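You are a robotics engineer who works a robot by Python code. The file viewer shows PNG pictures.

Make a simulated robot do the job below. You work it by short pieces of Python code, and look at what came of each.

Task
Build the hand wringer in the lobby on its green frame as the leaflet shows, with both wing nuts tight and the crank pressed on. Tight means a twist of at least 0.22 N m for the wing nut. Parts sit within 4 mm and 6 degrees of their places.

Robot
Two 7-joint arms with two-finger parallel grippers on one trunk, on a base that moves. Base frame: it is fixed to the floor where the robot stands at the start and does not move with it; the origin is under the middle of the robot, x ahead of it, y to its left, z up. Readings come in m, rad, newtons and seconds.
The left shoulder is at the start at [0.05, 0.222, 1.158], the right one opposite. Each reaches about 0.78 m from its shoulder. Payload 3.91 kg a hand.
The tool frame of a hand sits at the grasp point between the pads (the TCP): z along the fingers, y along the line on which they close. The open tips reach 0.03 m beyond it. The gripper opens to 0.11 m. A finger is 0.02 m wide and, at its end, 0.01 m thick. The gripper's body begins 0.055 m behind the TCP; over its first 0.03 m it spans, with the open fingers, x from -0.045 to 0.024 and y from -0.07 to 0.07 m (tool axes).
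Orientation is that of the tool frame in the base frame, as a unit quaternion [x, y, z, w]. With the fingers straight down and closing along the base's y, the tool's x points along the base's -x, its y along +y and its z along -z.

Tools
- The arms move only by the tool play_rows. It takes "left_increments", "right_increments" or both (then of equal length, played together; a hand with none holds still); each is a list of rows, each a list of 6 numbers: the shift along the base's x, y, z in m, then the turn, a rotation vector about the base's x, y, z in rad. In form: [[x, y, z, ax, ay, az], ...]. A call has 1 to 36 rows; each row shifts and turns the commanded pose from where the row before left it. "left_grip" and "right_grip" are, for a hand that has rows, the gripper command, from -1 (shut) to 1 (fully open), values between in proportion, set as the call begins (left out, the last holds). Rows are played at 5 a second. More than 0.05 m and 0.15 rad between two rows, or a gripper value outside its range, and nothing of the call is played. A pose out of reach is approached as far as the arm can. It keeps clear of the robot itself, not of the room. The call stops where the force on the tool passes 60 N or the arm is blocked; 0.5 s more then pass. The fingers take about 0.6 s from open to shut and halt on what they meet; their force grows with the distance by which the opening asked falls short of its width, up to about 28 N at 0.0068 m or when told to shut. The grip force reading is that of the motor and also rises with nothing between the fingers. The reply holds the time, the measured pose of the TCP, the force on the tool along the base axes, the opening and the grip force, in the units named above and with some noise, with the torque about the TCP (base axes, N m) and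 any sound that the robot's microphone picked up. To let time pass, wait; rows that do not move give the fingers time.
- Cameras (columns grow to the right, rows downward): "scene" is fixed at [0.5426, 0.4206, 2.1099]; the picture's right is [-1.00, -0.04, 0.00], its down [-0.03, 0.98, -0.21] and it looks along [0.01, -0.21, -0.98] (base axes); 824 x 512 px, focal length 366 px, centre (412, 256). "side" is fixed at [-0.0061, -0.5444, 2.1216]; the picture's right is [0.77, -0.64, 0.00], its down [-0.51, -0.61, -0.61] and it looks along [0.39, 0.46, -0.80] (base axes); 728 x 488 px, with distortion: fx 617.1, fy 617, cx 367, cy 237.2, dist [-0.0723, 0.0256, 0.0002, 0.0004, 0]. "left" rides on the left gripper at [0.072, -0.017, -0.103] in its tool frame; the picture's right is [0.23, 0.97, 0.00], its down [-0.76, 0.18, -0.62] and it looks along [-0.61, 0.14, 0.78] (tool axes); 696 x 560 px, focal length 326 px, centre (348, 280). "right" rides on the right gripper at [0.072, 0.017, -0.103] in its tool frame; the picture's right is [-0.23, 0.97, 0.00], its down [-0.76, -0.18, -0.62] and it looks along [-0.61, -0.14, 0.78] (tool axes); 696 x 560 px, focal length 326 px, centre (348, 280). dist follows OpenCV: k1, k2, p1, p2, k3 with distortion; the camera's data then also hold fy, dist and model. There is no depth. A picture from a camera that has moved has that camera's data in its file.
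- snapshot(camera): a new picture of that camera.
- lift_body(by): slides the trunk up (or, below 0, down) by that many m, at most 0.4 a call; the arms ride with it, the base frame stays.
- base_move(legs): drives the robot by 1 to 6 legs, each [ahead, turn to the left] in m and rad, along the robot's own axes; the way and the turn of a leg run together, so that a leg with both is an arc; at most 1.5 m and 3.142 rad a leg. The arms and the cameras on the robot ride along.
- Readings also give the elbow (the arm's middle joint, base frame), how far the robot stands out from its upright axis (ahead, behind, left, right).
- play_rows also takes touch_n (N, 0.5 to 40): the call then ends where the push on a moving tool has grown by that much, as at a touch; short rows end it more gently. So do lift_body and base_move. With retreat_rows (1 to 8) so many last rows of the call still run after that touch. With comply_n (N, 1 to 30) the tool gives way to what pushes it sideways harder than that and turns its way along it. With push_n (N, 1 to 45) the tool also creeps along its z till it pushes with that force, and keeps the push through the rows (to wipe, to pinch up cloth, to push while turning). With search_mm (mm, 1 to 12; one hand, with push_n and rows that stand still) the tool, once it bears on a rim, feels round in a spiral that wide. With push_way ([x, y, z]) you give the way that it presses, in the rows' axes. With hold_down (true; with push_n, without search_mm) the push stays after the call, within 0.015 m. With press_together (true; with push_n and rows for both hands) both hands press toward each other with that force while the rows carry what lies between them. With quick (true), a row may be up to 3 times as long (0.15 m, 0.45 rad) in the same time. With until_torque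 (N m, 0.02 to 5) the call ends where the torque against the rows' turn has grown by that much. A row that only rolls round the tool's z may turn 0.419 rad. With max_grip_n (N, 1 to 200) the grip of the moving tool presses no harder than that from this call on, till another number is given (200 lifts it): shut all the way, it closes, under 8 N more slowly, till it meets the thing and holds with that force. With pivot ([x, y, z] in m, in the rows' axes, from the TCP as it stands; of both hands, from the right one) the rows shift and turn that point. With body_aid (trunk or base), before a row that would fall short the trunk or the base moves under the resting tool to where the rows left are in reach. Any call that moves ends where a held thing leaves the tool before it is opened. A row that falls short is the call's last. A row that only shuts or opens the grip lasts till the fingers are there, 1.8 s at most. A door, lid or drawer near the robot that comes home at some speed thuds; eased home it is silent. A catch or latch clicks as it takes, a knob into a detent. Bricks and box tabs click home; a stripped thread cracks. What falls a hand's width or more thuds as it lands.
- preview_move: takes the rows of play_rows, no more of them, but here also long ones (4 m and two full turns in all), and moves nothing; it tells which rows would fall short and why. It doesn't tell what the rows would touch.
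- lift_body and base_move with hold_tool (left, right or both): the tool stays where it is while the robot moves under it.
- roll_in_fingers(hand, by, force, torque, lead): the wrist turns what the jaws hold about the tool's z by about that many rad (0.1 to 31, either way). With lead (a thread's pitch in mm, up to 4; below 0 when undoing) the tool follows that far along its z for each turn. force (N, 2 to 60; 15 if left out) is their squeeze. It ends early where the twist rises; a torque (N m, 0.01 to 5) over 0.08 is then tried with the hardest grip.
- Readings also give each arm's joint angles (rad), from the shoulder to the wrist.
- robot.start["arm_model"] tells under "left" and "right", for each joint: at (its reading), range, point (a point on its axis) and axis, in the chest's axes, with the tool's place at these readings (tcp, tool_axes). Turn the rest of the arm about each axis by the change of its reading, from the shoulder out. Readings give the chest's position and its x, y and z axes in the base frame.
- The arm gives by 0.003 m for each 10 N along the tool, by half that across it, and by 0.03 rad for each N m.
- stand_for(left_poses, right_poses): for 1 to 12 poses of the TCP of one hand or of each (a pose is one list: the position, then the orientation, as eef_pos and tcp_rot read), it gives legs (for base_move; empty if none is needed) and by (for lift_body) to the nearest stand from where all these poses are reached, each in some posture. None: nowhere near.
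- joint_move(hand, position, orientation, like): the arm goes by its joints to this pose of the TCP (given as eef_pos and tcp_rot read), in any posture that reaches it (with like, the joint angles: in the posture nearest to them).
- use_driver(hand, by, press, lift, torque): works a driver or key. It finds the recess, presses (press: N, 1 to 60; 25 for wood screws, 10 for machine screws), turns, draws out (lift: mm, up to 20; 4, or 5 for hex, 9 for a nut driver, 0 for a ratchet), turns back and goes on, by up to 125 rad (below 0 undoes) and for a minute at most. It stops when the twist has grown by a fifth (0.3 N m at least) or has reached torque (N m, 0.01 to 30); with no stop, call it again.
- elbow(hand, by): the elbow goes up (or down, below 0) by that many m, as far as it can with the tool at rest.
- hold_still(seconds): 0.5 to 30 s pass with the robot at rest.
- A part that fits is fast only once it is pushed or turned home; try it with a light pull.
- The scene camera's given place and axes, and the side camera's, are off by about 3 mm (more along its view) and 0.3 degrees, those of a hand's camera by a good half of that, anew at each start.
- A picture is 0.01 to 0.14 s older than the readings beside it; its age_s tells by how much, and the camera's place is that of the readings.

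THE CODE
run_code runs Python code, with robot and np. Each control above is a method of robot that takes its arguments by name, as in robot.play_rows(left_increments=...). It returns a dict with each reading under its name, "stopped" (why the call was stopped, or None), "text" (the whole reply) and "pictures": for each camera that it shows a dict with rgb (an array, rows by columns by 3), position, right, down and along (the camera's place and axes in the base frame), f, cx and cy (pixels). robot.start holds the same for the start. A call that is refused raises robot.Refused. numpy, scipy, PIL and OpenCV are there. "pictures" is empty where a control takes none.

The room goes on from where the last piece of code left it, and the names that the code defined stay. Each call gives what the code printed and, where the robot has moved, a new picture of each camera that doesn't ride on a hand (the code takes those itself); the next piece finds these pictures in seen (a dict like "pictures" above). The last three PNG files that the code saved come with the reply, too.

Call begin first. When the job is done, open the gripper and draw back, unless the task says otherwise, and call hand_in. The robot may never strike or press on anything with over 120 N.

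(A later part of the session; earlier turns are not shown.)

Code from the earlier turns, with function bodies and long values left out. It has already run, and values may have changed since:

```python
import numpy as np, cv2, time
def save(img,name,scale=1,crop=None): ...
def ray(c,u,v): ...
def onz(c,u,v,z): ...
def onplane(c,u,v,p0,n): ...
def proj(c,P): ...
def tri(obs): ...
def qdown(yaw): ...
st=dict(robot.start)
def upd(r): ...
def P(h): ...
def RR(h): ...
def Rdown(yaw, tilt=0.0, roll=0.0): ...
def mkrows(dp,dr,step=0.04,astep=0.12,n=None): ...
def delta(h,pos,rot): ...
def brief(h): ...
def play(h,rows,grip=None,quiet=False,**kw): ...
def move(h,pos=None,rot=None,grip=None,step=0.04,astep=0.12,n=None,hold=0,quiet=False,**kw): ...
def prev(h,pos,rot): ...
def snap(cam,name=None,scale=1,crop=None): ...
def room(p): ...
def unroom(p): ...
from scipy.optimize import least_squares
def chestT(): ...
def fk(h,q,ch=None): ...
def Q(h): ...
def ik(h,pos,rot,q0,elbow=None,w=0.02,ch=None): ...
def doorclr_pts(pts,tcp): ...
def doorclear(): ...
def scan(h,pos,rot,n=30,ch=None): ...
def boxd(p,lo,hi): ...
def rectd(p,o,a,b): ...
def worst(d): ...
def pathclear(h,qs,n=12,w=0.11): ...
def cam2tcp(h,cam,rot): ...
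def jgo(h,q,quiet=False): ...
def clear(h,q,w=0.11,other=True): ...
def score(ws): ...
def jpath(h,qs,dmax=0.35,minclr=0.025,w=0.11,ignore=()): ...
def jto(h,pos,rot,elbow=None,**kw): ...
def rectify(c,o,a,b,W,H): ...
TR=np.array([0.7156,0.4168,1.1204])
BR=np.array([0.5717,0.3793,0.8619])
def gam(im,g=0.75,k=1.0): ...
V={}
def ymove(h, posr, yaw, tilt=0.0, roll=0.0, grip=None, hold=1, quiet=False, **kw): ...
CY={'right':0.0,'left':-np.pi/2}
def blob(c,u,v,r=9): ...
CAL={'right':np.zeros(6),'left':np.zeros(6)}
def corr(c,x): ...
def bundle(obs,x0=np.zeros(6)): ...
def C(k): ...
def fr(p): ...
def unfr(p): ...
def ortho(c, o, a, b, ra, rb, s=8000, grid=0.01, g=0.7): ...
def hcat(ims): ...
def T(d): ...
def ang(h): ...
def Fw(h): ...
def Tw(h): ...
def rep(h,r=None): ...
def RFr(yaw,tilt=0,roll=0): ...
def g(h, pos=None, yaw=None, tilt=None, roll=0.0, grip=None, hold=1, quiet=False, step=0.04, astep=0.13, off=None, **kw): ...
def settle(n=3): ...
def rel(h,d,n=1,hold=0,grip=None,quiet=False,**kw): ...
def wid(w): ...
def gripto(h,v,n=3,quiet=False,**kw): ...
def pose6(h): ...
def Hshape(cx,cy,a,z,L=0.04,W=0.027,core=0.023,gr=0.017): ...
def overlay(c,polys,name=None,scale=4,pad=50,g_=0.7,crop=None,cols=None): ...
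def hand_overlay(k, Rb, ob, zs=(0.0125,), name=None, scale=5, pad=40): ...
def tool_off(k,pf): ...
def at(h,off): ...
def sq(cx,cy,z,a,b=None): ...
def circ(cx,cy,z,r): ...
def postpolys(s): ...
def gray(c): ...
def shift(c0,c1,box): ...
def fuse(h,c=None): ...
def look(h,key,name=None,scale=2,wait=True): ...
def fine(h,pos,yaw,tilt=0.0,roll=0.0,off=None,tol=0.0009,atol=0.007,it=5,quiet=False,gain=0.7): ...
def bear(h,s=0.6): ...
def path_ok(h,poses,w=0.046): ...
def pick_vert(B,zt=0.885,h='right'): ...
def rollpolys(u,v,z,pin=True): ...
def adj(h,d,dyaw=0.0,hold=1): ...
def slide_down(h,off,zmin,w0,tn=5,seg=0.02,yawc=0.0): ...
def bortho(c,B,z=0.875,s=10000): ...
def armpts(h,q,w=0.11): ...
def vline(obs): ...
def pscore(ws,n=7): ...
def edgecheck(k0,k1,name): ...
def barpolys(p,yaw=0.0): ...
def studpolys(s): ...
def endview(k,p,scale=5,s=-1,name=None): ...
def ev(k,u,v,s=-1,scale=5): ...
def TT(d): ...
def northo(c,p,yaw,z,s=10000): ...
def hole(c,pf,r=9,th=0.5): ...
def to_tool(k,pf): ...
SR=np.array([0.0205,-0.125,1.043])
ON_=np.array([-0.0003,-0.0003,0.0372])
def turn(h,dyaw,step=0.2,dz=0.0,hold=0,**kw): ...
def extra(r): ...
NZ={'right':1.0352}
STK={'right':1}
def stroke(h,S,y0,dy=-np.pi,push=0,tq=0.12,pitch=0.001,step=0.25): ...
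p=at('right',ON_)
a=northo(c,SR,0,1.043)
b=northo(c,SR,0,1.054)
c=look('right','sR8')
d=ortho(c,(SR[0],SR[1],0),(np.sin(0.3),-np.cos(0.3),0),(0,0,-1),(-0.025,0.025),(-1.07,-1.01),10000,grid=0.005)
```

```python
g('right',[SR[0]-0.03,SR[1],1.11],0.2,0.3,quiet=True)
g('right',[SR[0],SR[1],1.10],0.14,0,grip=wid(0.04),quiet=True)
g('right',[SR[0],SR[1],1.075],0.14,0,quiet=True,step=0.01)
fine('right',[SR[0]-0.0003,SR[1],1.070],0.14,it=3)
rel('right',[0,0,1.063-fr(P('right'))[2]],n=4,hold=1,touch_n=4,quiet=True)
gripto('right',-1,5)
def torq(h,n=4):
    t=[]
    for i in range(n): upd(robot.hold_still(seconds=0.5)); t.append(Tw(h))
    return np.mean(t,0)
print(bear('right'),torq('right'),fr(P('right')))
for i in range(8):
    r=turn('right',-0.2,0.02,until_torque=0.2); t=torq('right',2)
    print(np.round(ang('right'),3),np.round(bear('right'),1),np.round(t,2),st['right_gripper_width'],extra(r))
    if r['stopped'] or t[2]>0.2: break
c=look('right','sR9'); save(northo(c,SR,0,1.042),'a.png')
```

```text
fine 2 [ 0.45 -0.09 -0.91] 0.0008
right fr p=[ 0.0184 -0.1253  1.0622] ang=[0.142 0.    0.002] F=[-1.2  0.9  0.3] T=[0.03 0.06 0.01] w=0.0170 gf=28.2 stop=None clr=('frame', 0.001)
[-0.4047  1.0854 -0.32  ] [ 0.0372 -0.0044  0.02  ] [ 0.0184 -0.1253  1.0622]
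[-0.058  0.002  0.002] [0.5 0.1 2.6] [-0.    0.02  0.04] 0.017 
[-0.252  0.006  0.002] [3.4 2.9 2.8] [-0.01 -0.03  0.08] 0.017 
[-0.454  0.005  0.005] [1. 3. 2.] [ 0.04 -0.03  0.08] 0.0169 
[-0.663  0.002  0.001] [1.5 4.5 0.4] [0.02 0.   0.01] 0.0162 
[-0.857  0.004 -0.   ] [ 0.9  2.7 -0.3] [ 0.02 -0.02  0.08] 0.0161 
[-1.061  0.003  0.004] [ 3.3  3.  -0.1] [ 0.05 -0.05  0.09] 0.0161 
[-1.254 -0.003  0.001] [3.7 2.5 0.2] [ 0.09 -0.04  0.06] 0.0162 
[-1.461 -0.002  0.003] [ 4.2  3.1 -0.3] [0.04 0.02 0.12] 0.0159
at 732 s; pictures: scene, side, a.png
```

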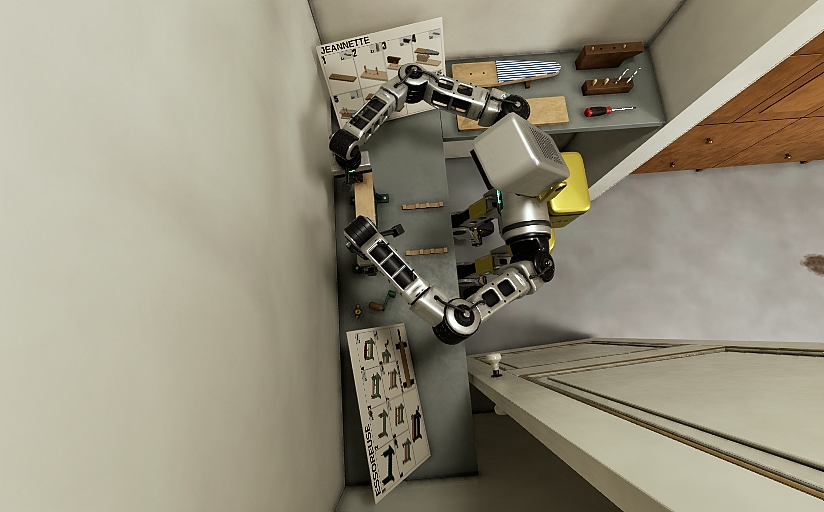

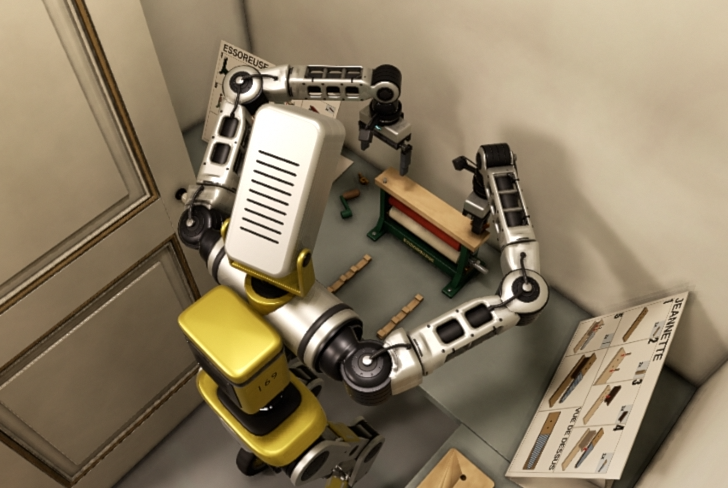

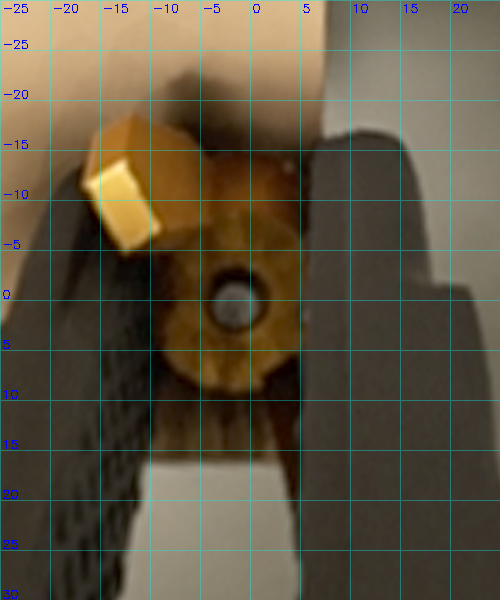

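```python
adj('right',[0.0006,0.0005,0],0,1)
for i in range(4):
    r=turn('right',-0.12,0.03,until_torque=0.2); t0=Tw('right')[2]; t=torq('right',3)
    print(np.round(ang('right'),3),np.round(bear('right'),1),round(t0,2),np.round(t,3),st['right_gripper_width'],Q('right')[6],extra(r))
    if r['stopped'] or t[2]>0.25: break
c=look('right','sR9'); save(hcat([northo(c,SR,0,1.042),northo(c,SR,0,1.053)]),'a.png')
```

```text
[-1.579  0.     0.003] [ 1.   2.8 -0.4] 0.23 [ 0.025 -0.047  0.103] 0.0159 2.478 
[-1.7    0.001 -0.001] [-0.9  0.1 -0.9] 0.12 [ 0.022 -0.013  0.077] 0.0159 2.595 
[-1.79   0.002 -0.004] [-0.2  0.5  0.1] -0.05 [0.048 0.008 0.007] 0.0159 2.684 stopped in row 4 (right hand): the torque grew by the amount asked; the commanded pose is now the measured one
at 745 s; pictures: scene, side, a.png
```

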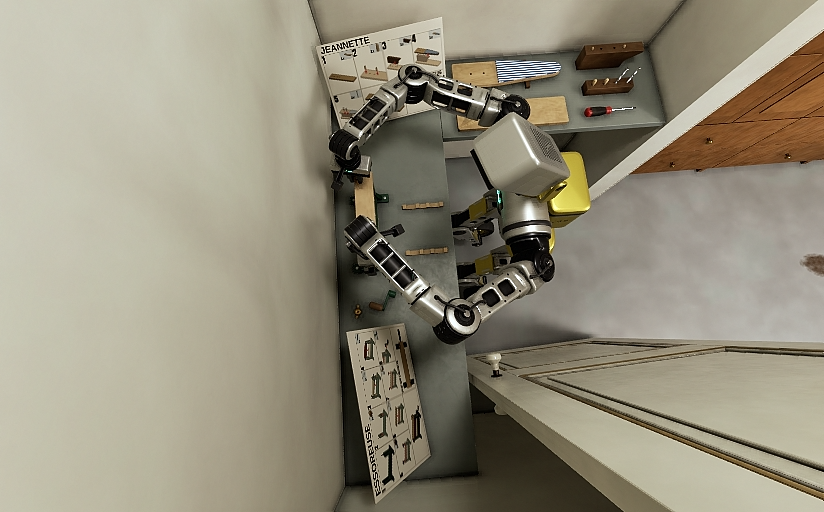

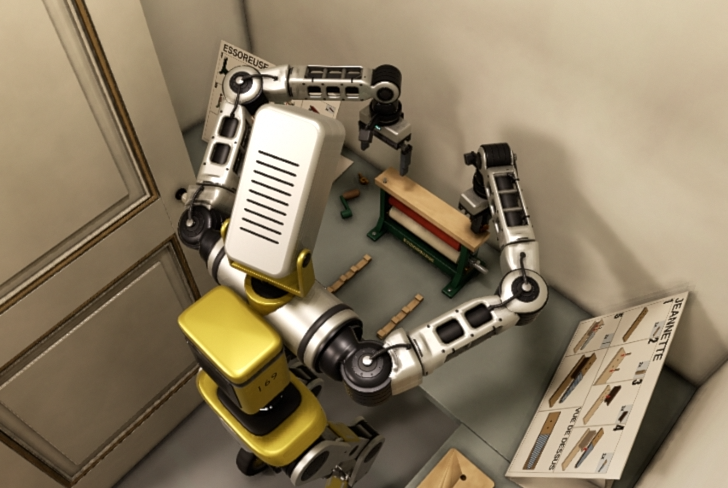

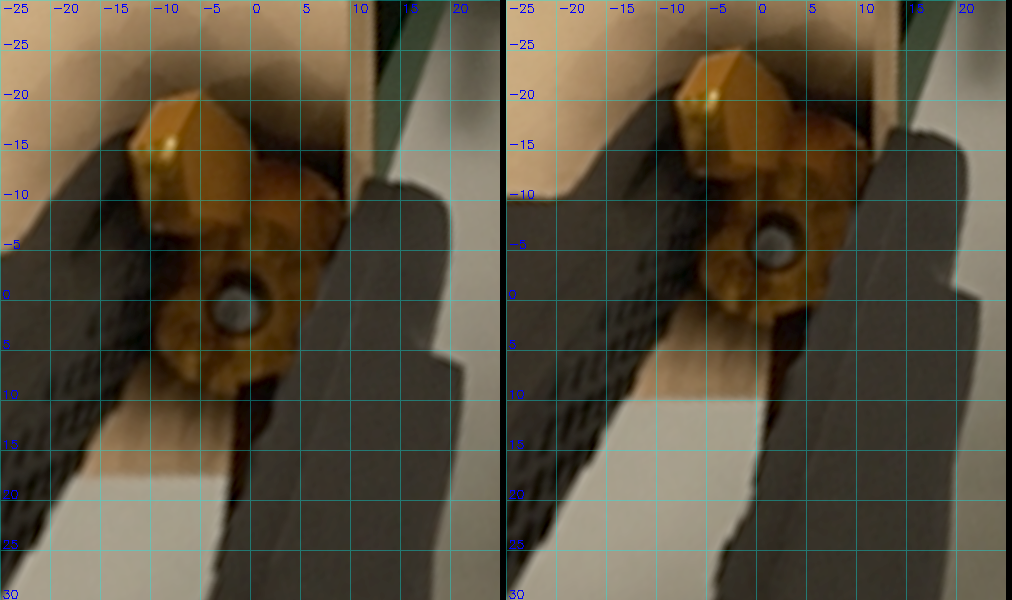

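```python
gripto('right',wid(0.058),4,quiet=True)
turn('right',1.42-ang('right')[0],0.4,hold=1)
fine('right',[SR[0]-0.0003,SR[1],1.063],1.42,it=2)
c=look('right','sR10'); a=northo(c,SR,0,1.053)
gripto('right',-1,5); F=bear('right'); print(F,torq('right',2))
if np.abs(F[:2]).max()>2.0: adj('right',np.r_[np.clip(F[:2]*0.00015,-0.001,0.001),0],0,1)
t=torq('right',2)[2]
r=turn('right',-1.0,0.03,until_torque=float(0.33-t)); print(np.round(ang('right'),3),np.round(Fw('right'),1),np.round(Tw('right'),2),st['right_gripper_width'],extra(r))
c=look('right','sR11'); save(hcat([a,northo(c,SR,0,1.053)]),'a.png')
```

```text
fine 0 [ 0.69 -0.87  0.36] 0.0039
right fr p=[ 0.0199 -0.1243  1.0625] ang=[1.416 0.001 0.001] F=[ 2.2 -0.7 -0.4] T=[ 0.03 -0.04  0.  ] w=0.0156 gf=27.8 stop=None clr=('frame', -0.0)
[ 1.7236 -0.3257 -0.16  ] [-0.0129 -0.0236  0.03  ]
[ 0.95   0.001 -0.003] [-0.4  0.7  0.8] [ 0.04 -0.    0.01] 0.0163 stopped in row 18 (right hand): the torque grew by the amount asked; the commanded pose is now the measured one
at 759 s; pictures: scene, side, a.png
```

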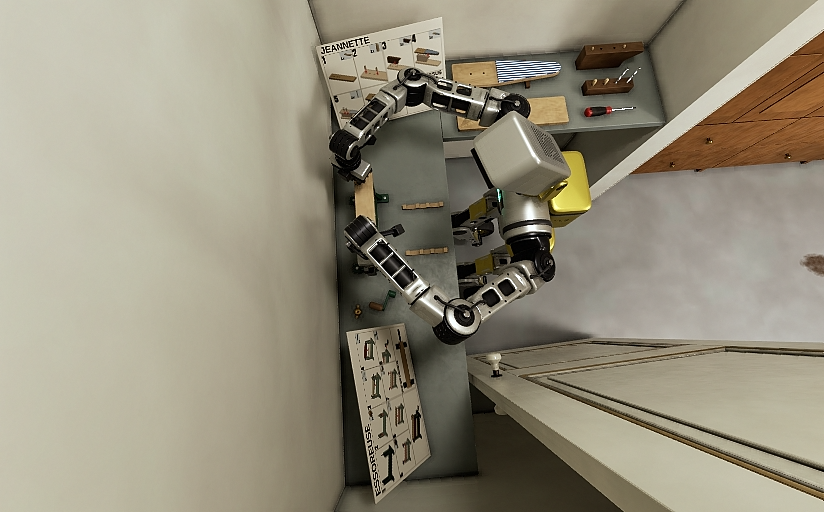

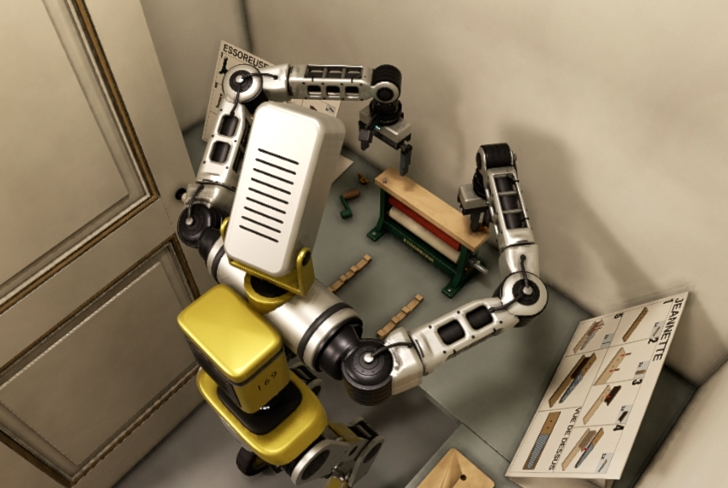

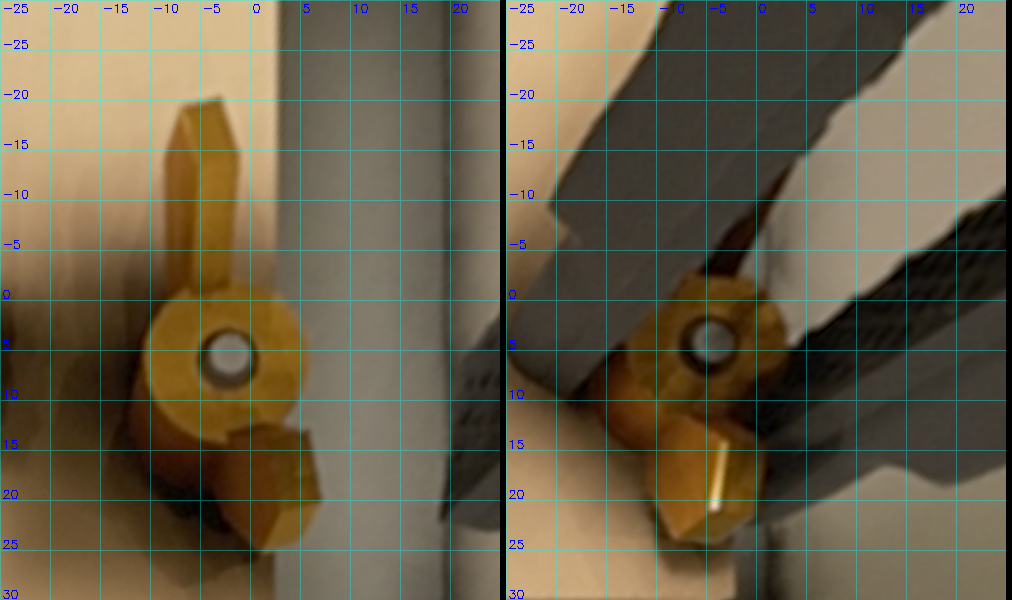

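```python
for i in range(2):
    t=torq('right',3)[2]; y0=ang('right')[0]
    r=turn('right',-0.15,0.01,until_torque=float(0.26-t)); print(round(t,3),'turned',round(y0-ang('right')[0],3),np.round(Tw('right'),2),extra(r))
c=look('right','sR12'); a=northo(c,SR,0,1.053)
gripto('right',wid(0.058),4,quiet=True)
rel('right',[0,0,0.04],n=3,hold=1)
c=look('right','sR13'); save(hcat([a,northo(c,SR,0,1.053)]),'a.png')
```

```text
-0.007 turned 0.005 [-0.03  0.03  0.04] stopped in row 3 (right hand): the torque grew by the amount asked; the commanded pose is now the measured one
0.047 turned 0.006 [-0.01 -0.01  0.02] stopped in row 3 (right hand): the torque grew by the amount asked; the commanded pose is now the measured one
right fr p=[ 0.0187 -0.1248  1.1018] ang=[ 0.941  0.004 -0.005] F=[0.1 0.3 0.2] T=[ 0.    0.03 -0.02] w=0.0578 gf=0.0 stop=None clr=('wall', 0.027)
at 767 s; pictures: scene, side, a.png
```

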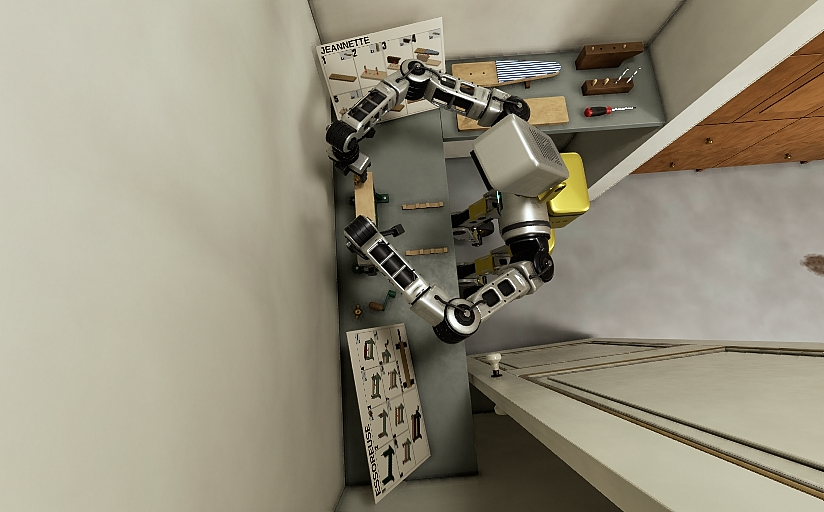

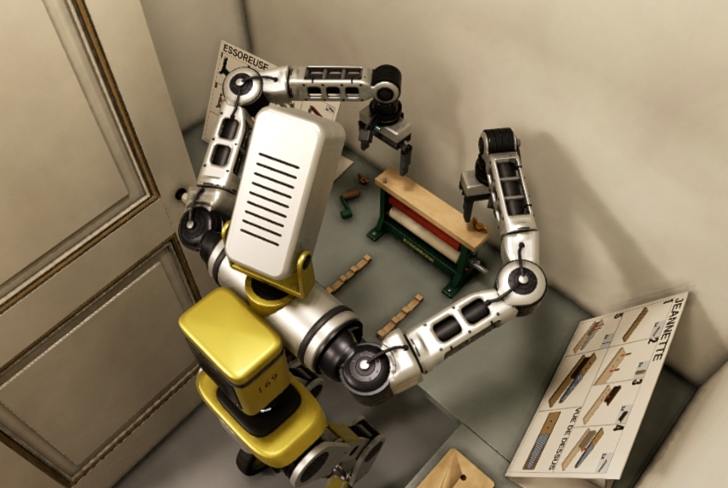

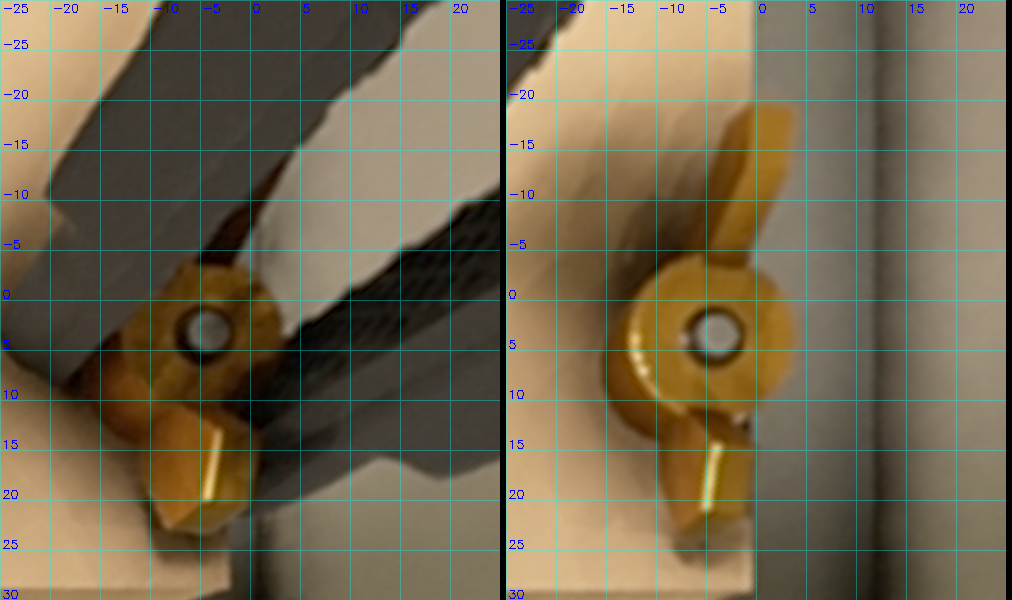

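```python
g('right',[-0.08,-0.24,1.12],0.5,0.1,quiet=True)
print(fr(onz(C('f4'),525,146.5,0.861)),fr(onz(C('iL1'),268/1.5,373/1.5,0.861)))
def rep2(h): rep(h); print('    ',Q(h),clear(h,Q(h),st[h+'_gripper_width']))
g('left',[-0.03,0.135,1.11],0,0); look('left','L1','a.png',2)
path_ok('left',[((-0.03,0.20,1.10),0,0),((-0.02,0.22,1.0),0,0),((0.02,0.23,0.98),np.pi/2,0),((0.057,0.268,0.887),0,0),((0.057,0.268,0.887),0.3,0.3),((0.057,0.268,0.887),-0.3,0.5)],0.06)
g('left',[-0.01,0.17,1.11],1.3,0); look('left','L2','b.png',2); rep2('left')
```

```text
[0.0613 0.2752 0.861 ] [0.0635 0.276  0.861 ]
left fr p=[-0.0303  0.1333  1.1103] ang=[ 0.002 -0.    -0.002] F=[0.3 0.4 0.2] T=[ 0.04 -0.   -0.04] w=0.1095 gf=0.1 stop=None clr=('frame', 0.048)
(np.float64(0.0), array([ 2.12,  0.72, -1.91,  1.59,  1.98, -1.6 ,  0.82]), ('door', 0.044))
(np.float64(0.0), array([ 1.96,  0.77, -2.  ,  1.64,  1.84, -1.4 ,  0.8 ]), ('frame', 0.034))
(np.float64(0.0), array([ 1.96,  0.65, -2.15,  1.44,  1.93, -1.3 ,  2.22]), ('wall', 0.035))
(np.float64(0.0), array([ 1.68,  0.62, -2.07,  1.15,  1.84, -1.21,  0.47]), ('table', 0.0))
(np.float64(0.0), array([ 1.73,  0.73, -2.12,  1.48,  1.45, -1.  ,  1.12]), ('table', 0.001))
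(np.float64(0.0), array([ 1.72,  0.9 , -2.12,  1.6 ,  1.38, -0.68,  0.54]), ('leaf', -0.009))
left fr p=[-0.0091  0.1721  1.1092] ang=[1.297 0.004 0.007] F=[ 0.2  0.4 -0.2] T=[-0.04  0.   -0.01] w=0.1095 gf=0.0 stop=None clr=('frame', 0.054)
left fr p=[-0.0095  0.1705  1.1101] ang=[1.295 0.003 0.007] F=[-0.1 -0.2 -0.3] T=[-0.02  0.01  0.01] w=0.1095 gf=0.1 stop=None clr=('frame', 0.054)
     [ 2.204  0.557 -2.068  1.466  2.108 -1.522  2.061] {'door': 0.085, 'knob': 0.205, 'wall': 0.058, 'rwall': 0.763, 'lwall': 0.359, 'table': 0.222, 'leaf': 0.143, 'leafJ': 0.593, 'frame': 0.054, 'other': 0.238, 'head': 0.212}
at 773 s; pictures: scene, side, a.png, b.png
```

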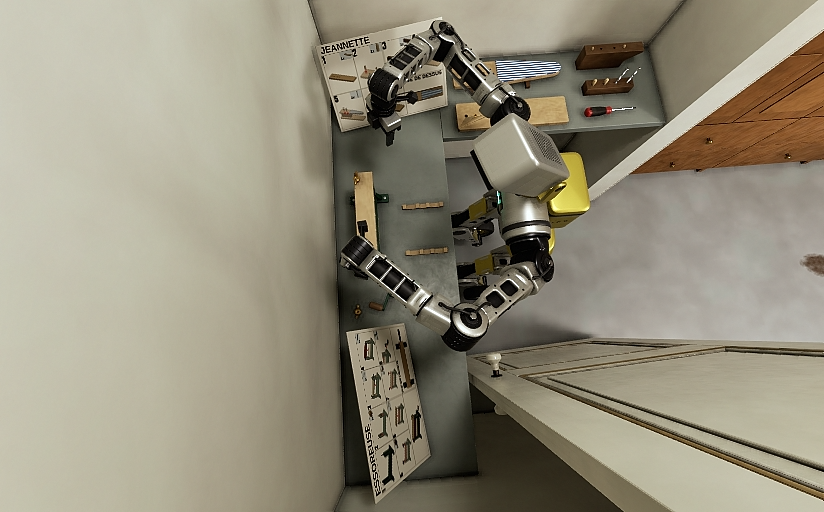

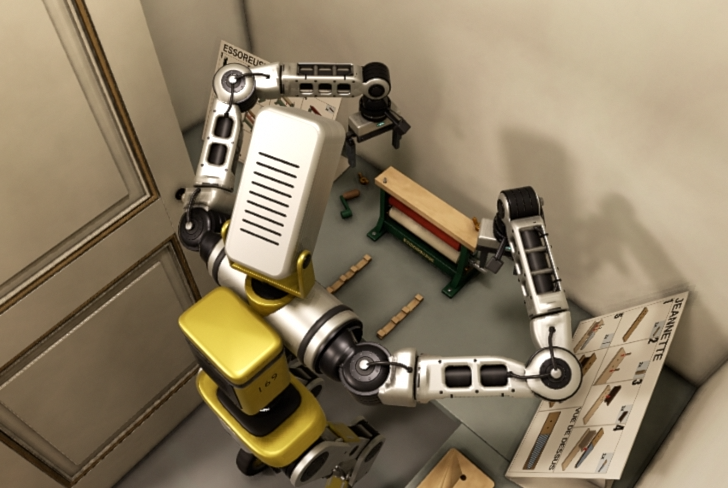

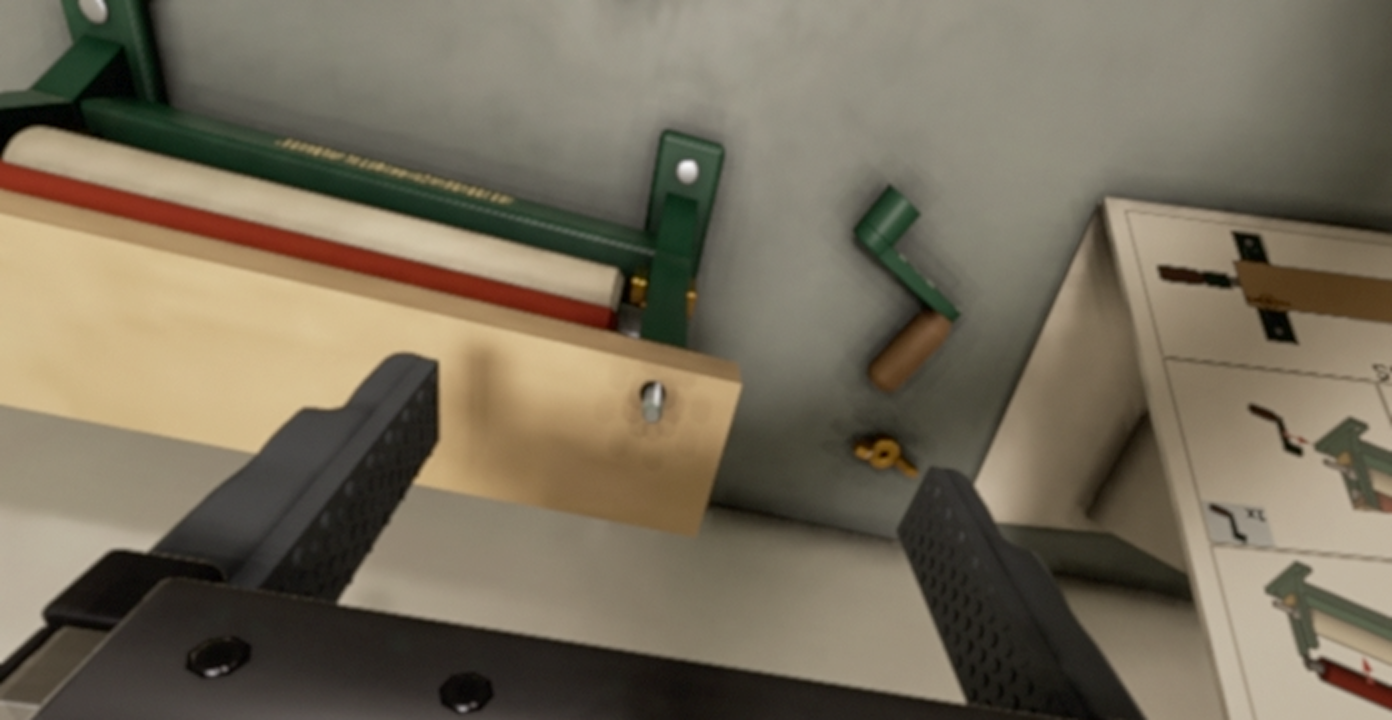

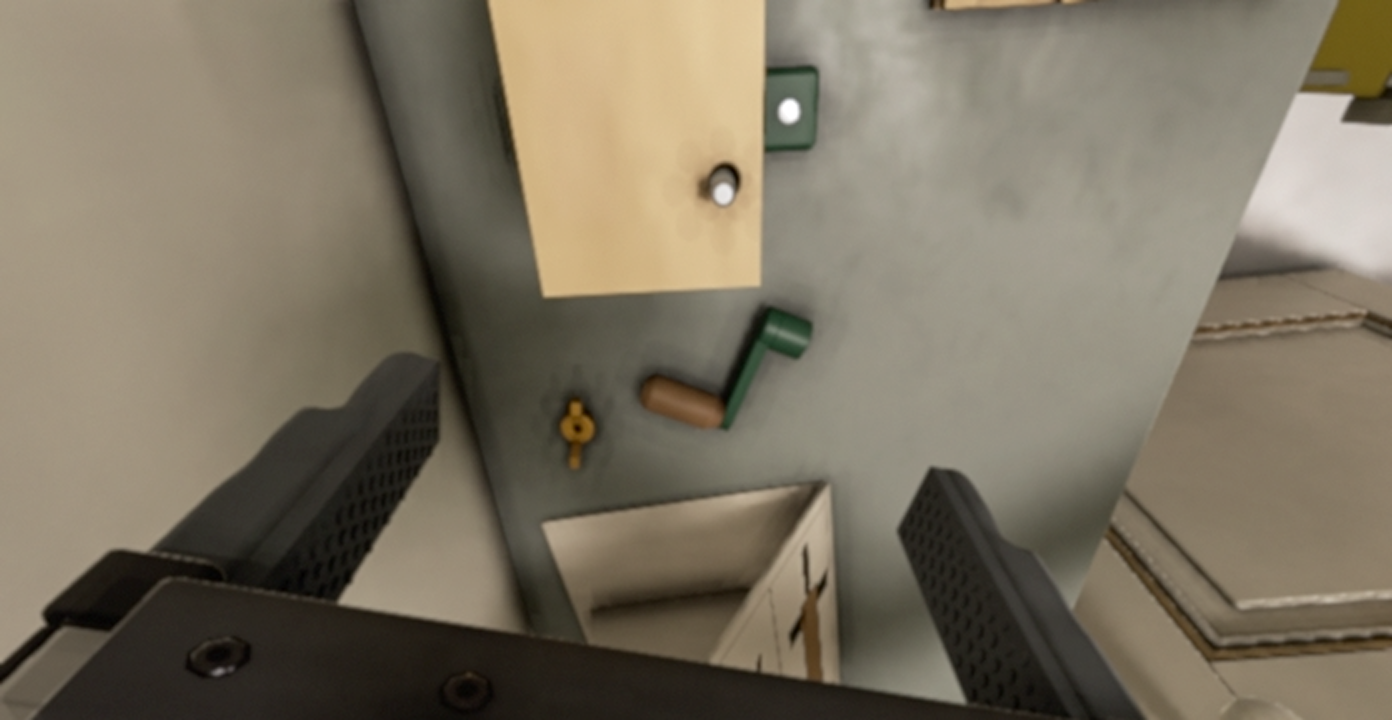

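```python
g('left',[-0.01,0.16,1.11],-0.3,0,quiet=True)
g('left',[-0.005,0.17,1.11],-1.5,0); look('left','L3','a.png',2)
known={'LF':(-0.0562,0.125,0.863),'RF':(-0.0562,-0.125,0.863),'stud':(-0.02,0.125,1.043),'LB':(0.0562,0.125,0.863),'nut':(0.0625,0.2756,0.861)}
for k in('L1','L2','L3'):
    print(k,{n:np.round(proj(C(k),unfr(p))*2,0).tolist() for n,p in known.items()})
```

```text
left fr p=[-0.0042  0.1688  1.1099] ang=[-1.499  0.001 -0.004] F=[-0.   0.8  1. ] T=[0.01 0.01 0.01] w=0.1095 gf=0.0 stop=None clr=('wall', 0.056)
L1 {'LF': [694.0, 168.0], 'RF': [101.0, 7.0], 'stud': [661.0, 409.0], 'LB': [649.0, 390.0], 'nut': [890.0, 452.0]}
L2 {'LF': [795.0, 108.0], 'RF': [854.0, -1398.0], 'stud': [733.0, 190.0], 'LB': [543.0, 123.0], 'nut': [583.0, 427.0]}
L3 {'LF': [578.0, 286.0], 'RF': [516.0, 621.0], 'stud': [609.0, 495.0], 'LB': [782.0, 349.0], 'nut': [932.0, 8.0]}
at 779 s; pictures: scene, side, a.png
```

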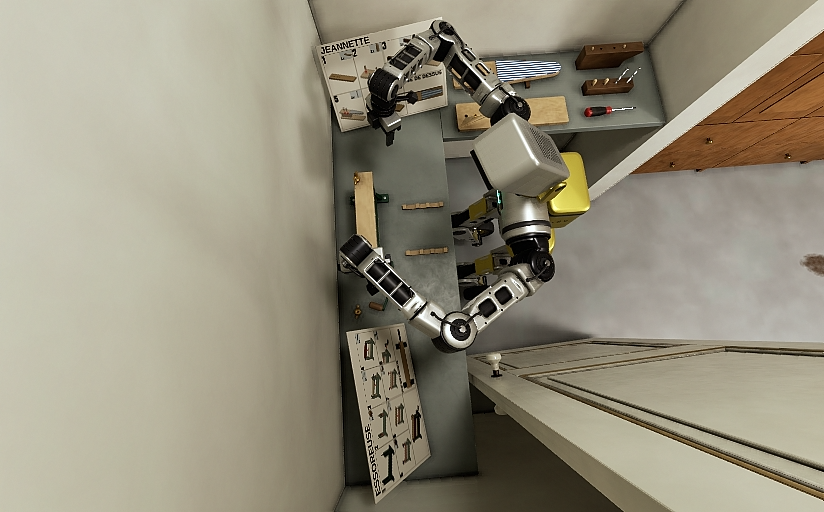

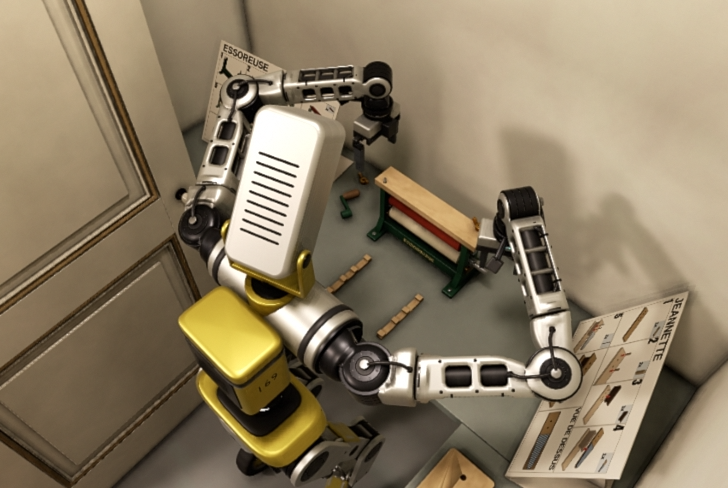

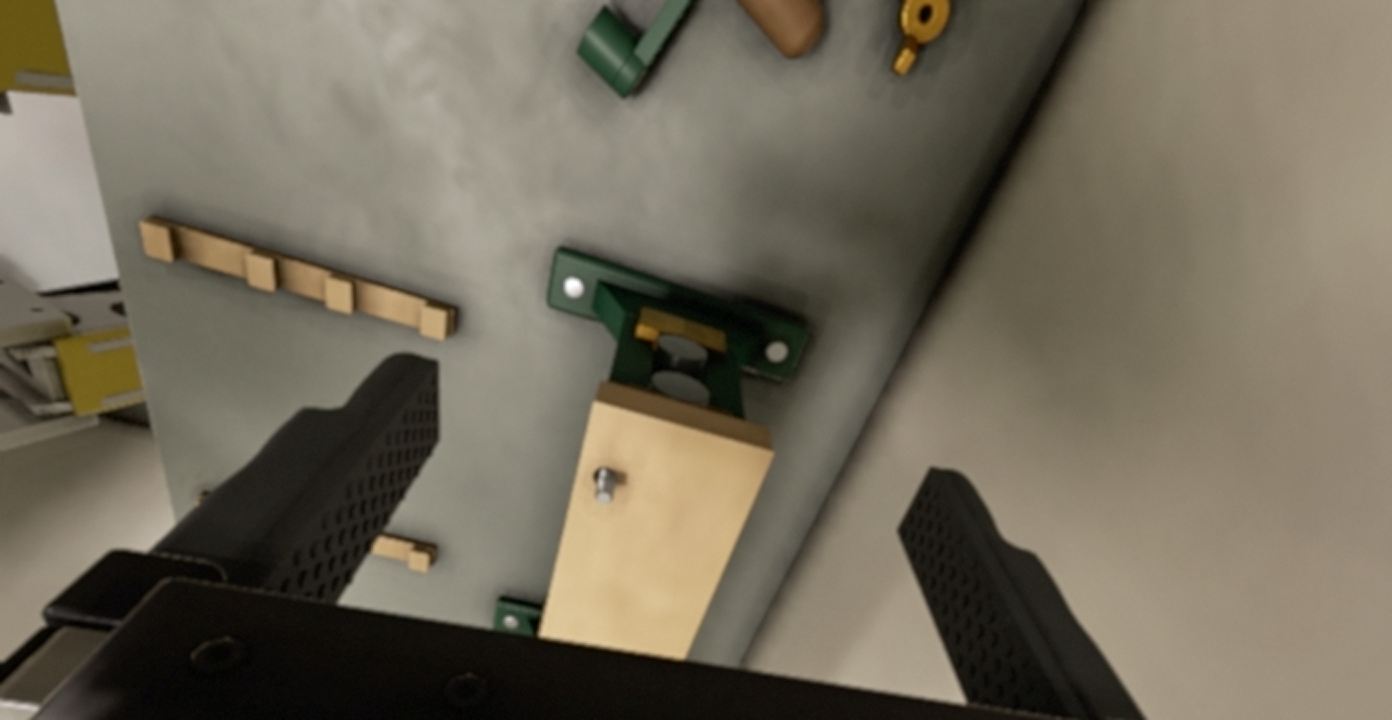

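```python
obsL={'LF':{'L1':(687,171),'L2':(789,111),'L3':(573,288)},'RF':{'L1':(94,9),'L3':(511,622)},'stud':{'L1':(652,415),'L2':(722,194),'L3':(603,497)},'LB':{'L3':(777,352)},'nut':{'L1':(883,455),'L2':(577,428),'L3':(925,13)}}
def fL(z):
    x=z[:6]; dv=z[6:24].reshape(3,6); dp=z[24:].reshape(-1,3); e=[x[:3]/0.002,x[3:]/0.004,(dv[:,:3]/0.0004).ravel(),(dv[:,3:]/0.001).ravel(),(dp/0.0006).ravel()]
    cs={k:corr(V[k],x+dv[i]) for i,k in enumerate(('L1','L2','L3'))}
    for j,(n,d) in enumerate(obsL.items()):
        for k,uv in d.items(): e.append((proj(cs[k],unfr(np.array(known[n])+dp[j]))-np.array(uv)/2)/0.4)
    return np.concatenate(e)
s=least_squares(fL,np.zeros(24+15),x_scale=1e-3); CAL['left']=s.x[:6]; print(s.x[:6]*1000,s.x[24:].reshape(-1,3)*1000,np.abs(s.fun[39:]*0.4).max())
ims=[ortho(C(k),(0,0,0.861),(1,0,0),(0,-1,0),(-0.11,0.10),(-0.33,-0.19),3300) for k in('L1','L2','f4')]
save(np.vstack([hcat(ims[:2]),hcat([ims[2],ortho(C('L2'),(0,0,0.872),(1,0,0),(0,-1,0),(-0.11,0.10),(-0.33,-0.19),3300)])]),'a.png')
print('leaflet',fr(onz(C('L1'),1108/2,198/2,0.855)),fr(onz(C('L2'),829/2,483/2,0.855)),fr(onz(C('L2'),543/2,524/2,0.852)),fr(TR),fr(BR))
```

```text
[ 0.9494  1.4176  0.0975 -2.6646  2.2347 -2.6308] [[-0.0653 -0.0807 -0.0162]
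 [-0.0193  0.1181 -0.1226]
 [ 0.3014  0.0508  0.0355]
 [ 0.2385 -0.1419  0.1018]
 [ 0.1609 -0.1862  0.0067]] 0.2566718634951144
leaflet [-0.0912  0.3271  0.855 ] [-0.0916  0.3253  0.855 ] [0.0993 0.3502 0.852 ] [0.0541 0.3382 1.1204] [-0.0932  0.3179  0.8619]
at 779 s; pictures: a.png
```

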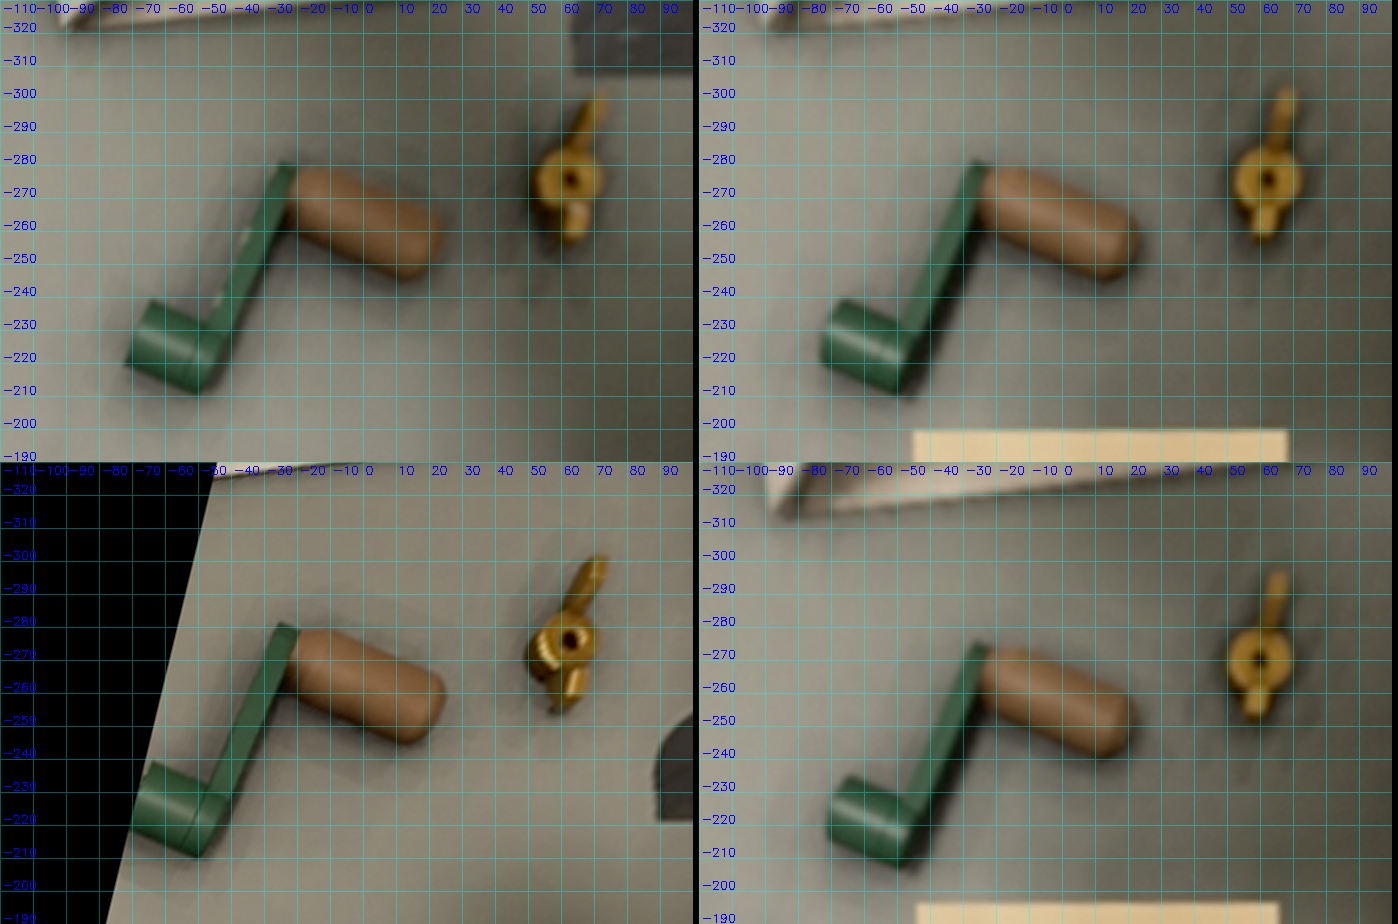

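```python
NL=(0.0625,0.2756); NLY=-0.168
q=Q('left'); qs=[]
for pos,yaw,roll in [((0.0,0.18,1.11),NLY,0),((0.04,0.225,1.08),NLY,0),((0.05,0.23,0.93),NLY,0),((NL[0],NL[1],0.915),NLY,0),((NL[0],NL[1],0.887),NLY,0)]:
    q,ep,er,pts=ik('left',unfr(pos),RFr(yaw,0,roll),q if qs else q+[0,0,0,0,0,0,1.3],unroom((0.48,0.29,1.36)),w=0.02); qs.append(q); print(q,round(ep,4),room(pts[3]),clear('left',q,0.06))
```

```text
[ 2.4342  0.3687 -2.5246  1.4275  2.4704 -1.3011  0.3654] 0.0 [0.4535 0.3085 1.3617] {'door': 0.118, 'knob': 0.219, 'wall': 0.071, 'rwall': 0.801, 'lwall': 0.403, 'table': 0.223, 'leaf': 0.107, 'leafJ': 0.592, 'frame': 0.049, 'other': 0.278, 'head': 0.162}
[ 2.2914  0.4084 -2.5356  1.2517  2.4137 -1.3132  0.2355] 0.0 [0.4775 0.3198 1.329 ] {'door': 0.116, 'knob': 0.213, 'wall': 0.031, 'rwall': 0.847, 'lwall': 0.392, 'table': 0.193, 'leaf': 0.048, 'leafJ': 0.619, 'frame': 0.054, 'other': 0.334, 'head': 0.182}
[ 1.991   0.4229 -2.5356  1.2594  2.2716 -1.0361  0.2837] 0.0 [0.5168 0.3239 1.2557] {'door': 0.133, 'knob': 0.198, 'wall': 0.021, 'rwall': 0.852, 'lwall': 0.388, 'table': 0.043, 'leaf': 0.054, 'leafJ': 0.577, 'frame': 0.028, 'other': 0.37, 'head': 0.207}
[ 1.9242  0.4803 -2.5356  1.1459  2.27   -1.0552  0.1562] 0.0 [0.5162 0.3395 1.2359] {'door': 0.12, 'knob': 0.188, 'wall': 0.009, 'rwall': 0.876, 'lwall': 0.372, 'table': 0.028, 'leaf': 0.009, 'leafJ': 0.618, 'frame': 0.075, 'other': 0.388, 'head': 0.219}
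[ 1.86    0.4698 -2.5356  1.12    2.2625 -1.0097  0.153 ] 0.0 [0.522  0.3367 1.2195] {'door': 0.126, 'knob': 0.183, 'wall': 0.009, 'rwall': 0.875, 'lwall': 0.375, 'table': 0.0, 'leaf': 0.004, 'leafJ': 0.613, 'frame': 0.075, 'other': 0.387, 'head': 0.22}
at 779 s; pictures: none, as the robot has not moved
```

```python
RL_=0.13
q=Q('left'); qs=[]
for pos,yaw,roll in [((0.0,0.18,1.11),NLY,0),((0.04,0.235,1.08),NLY,0),((0.052,0.24,0.99),NLY,0.03),((0.055,0.245,0.93),NLY,0.06),((NL[0]-0.002,NL[1]-0.003,0.912),NLY,RL_)]:
    q,ep,er,pts=ik('left',unfr(pos),RFr(yaw,0.04,roll),q if qs else q+[0,0,0,0,0,0,1.3],unroom((0.50,0.32,1.29)),w=0.004); qs.append(q); print(q,round(ep,4),room(pts[3]),sorted(clear('left',q,0.06).items(),key=lambda a:a[1])[:3])
gripto('left',wid(0.06),3,quiet=True)
ok=jpath('left',qs,w=0.06,minclr=0.012,dmax=0.25); CY['left']=NLY
c=look('left','nL1'); rep2('left')
save(hcat([northo(c,NL,NLY,0.861),northo(c,NL,NLY,0.872)]),'a.png'); save(gam(c['rgb'][:360]),'b.png',1.5)
```

```text
[ 2.0599  0.6302 -1.8392  1.4681  1.9315 -1.6105  0.638 ] 0.0 [0.4827 0.3719 1.2717] [('frame', 0.049), ('door', 0.074), ('wall', 0.074)]
[ 2.0629  0.6347 -2.0218  1.2961  1.9688 -1.5103  0.4083] 0.0 [0.4827 0.374  1.2687] [('wall', 0.034), ('leaf', 0.04), ('frame', 0.063)]
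[ 2.0153  0.5639 -2.28    1.3047  2.0289 -1.2363  0.3815] 0.0 [0.498  0.3584 1.258 ] [('wall', 0.023), ('leaf', 0.029), ('frame', 0.043)]
[ 1.9741  0.475  -2.4726  1.2856  2.1092 -1.0439  0.3586] 0.0 [0.5128 0.3372 1.2498] [('wall', 0.02), ('frame', 0.04), ('table', 0.041)]
[ 1.9481  0.4632 -2.5356  1.248   2.0788 -1.011   0.3438] 0.0 [0.5163 0.3349 1.2428] [('wall', 0.016), ('table', 0.021), ('leaf', 0.033)]
plan 11 steps, least clearance ('wall', 0.016)
left: p=[0.7315 0.3517 0.9133] ypr=[-0.0464 -0.0351  0.129 ] F=[-0.2  0.1 -0.2] T=[0.01 0.01 0.03] w=0.0598 gf=0.1 elb=[0.4725 0.4042 1.2225] stop=None [ 1.874  0.539 -2.349  1.241  1.916 -1.119  0.393] ('wall', 0.014)
left fr p=[0.0615 0.2706 0.9143] ang=[-0.163  0.034  0.131] F=[-0.   0.8  0.1] T=[-0.03  0.02 -0.07] w=0.0598 gf=0.0 stop=None clr=('wall', 0.014)
     [ 1.876  0.539 -2.349  1.243  1.915 -1.119  0.393] {'door': 0.108, 'knob': 0.178, 'wall': 0.014, 'rwall': 0.878, 'lwall': 0.359, 'table': 0.023, 'leaf': 0.031, 'leafJ': 0.605, 'frame': 0.062, 'other': 0.39, 'head': 0.229}
at 791 s; pictures: scene, side, a.png, b.png
```

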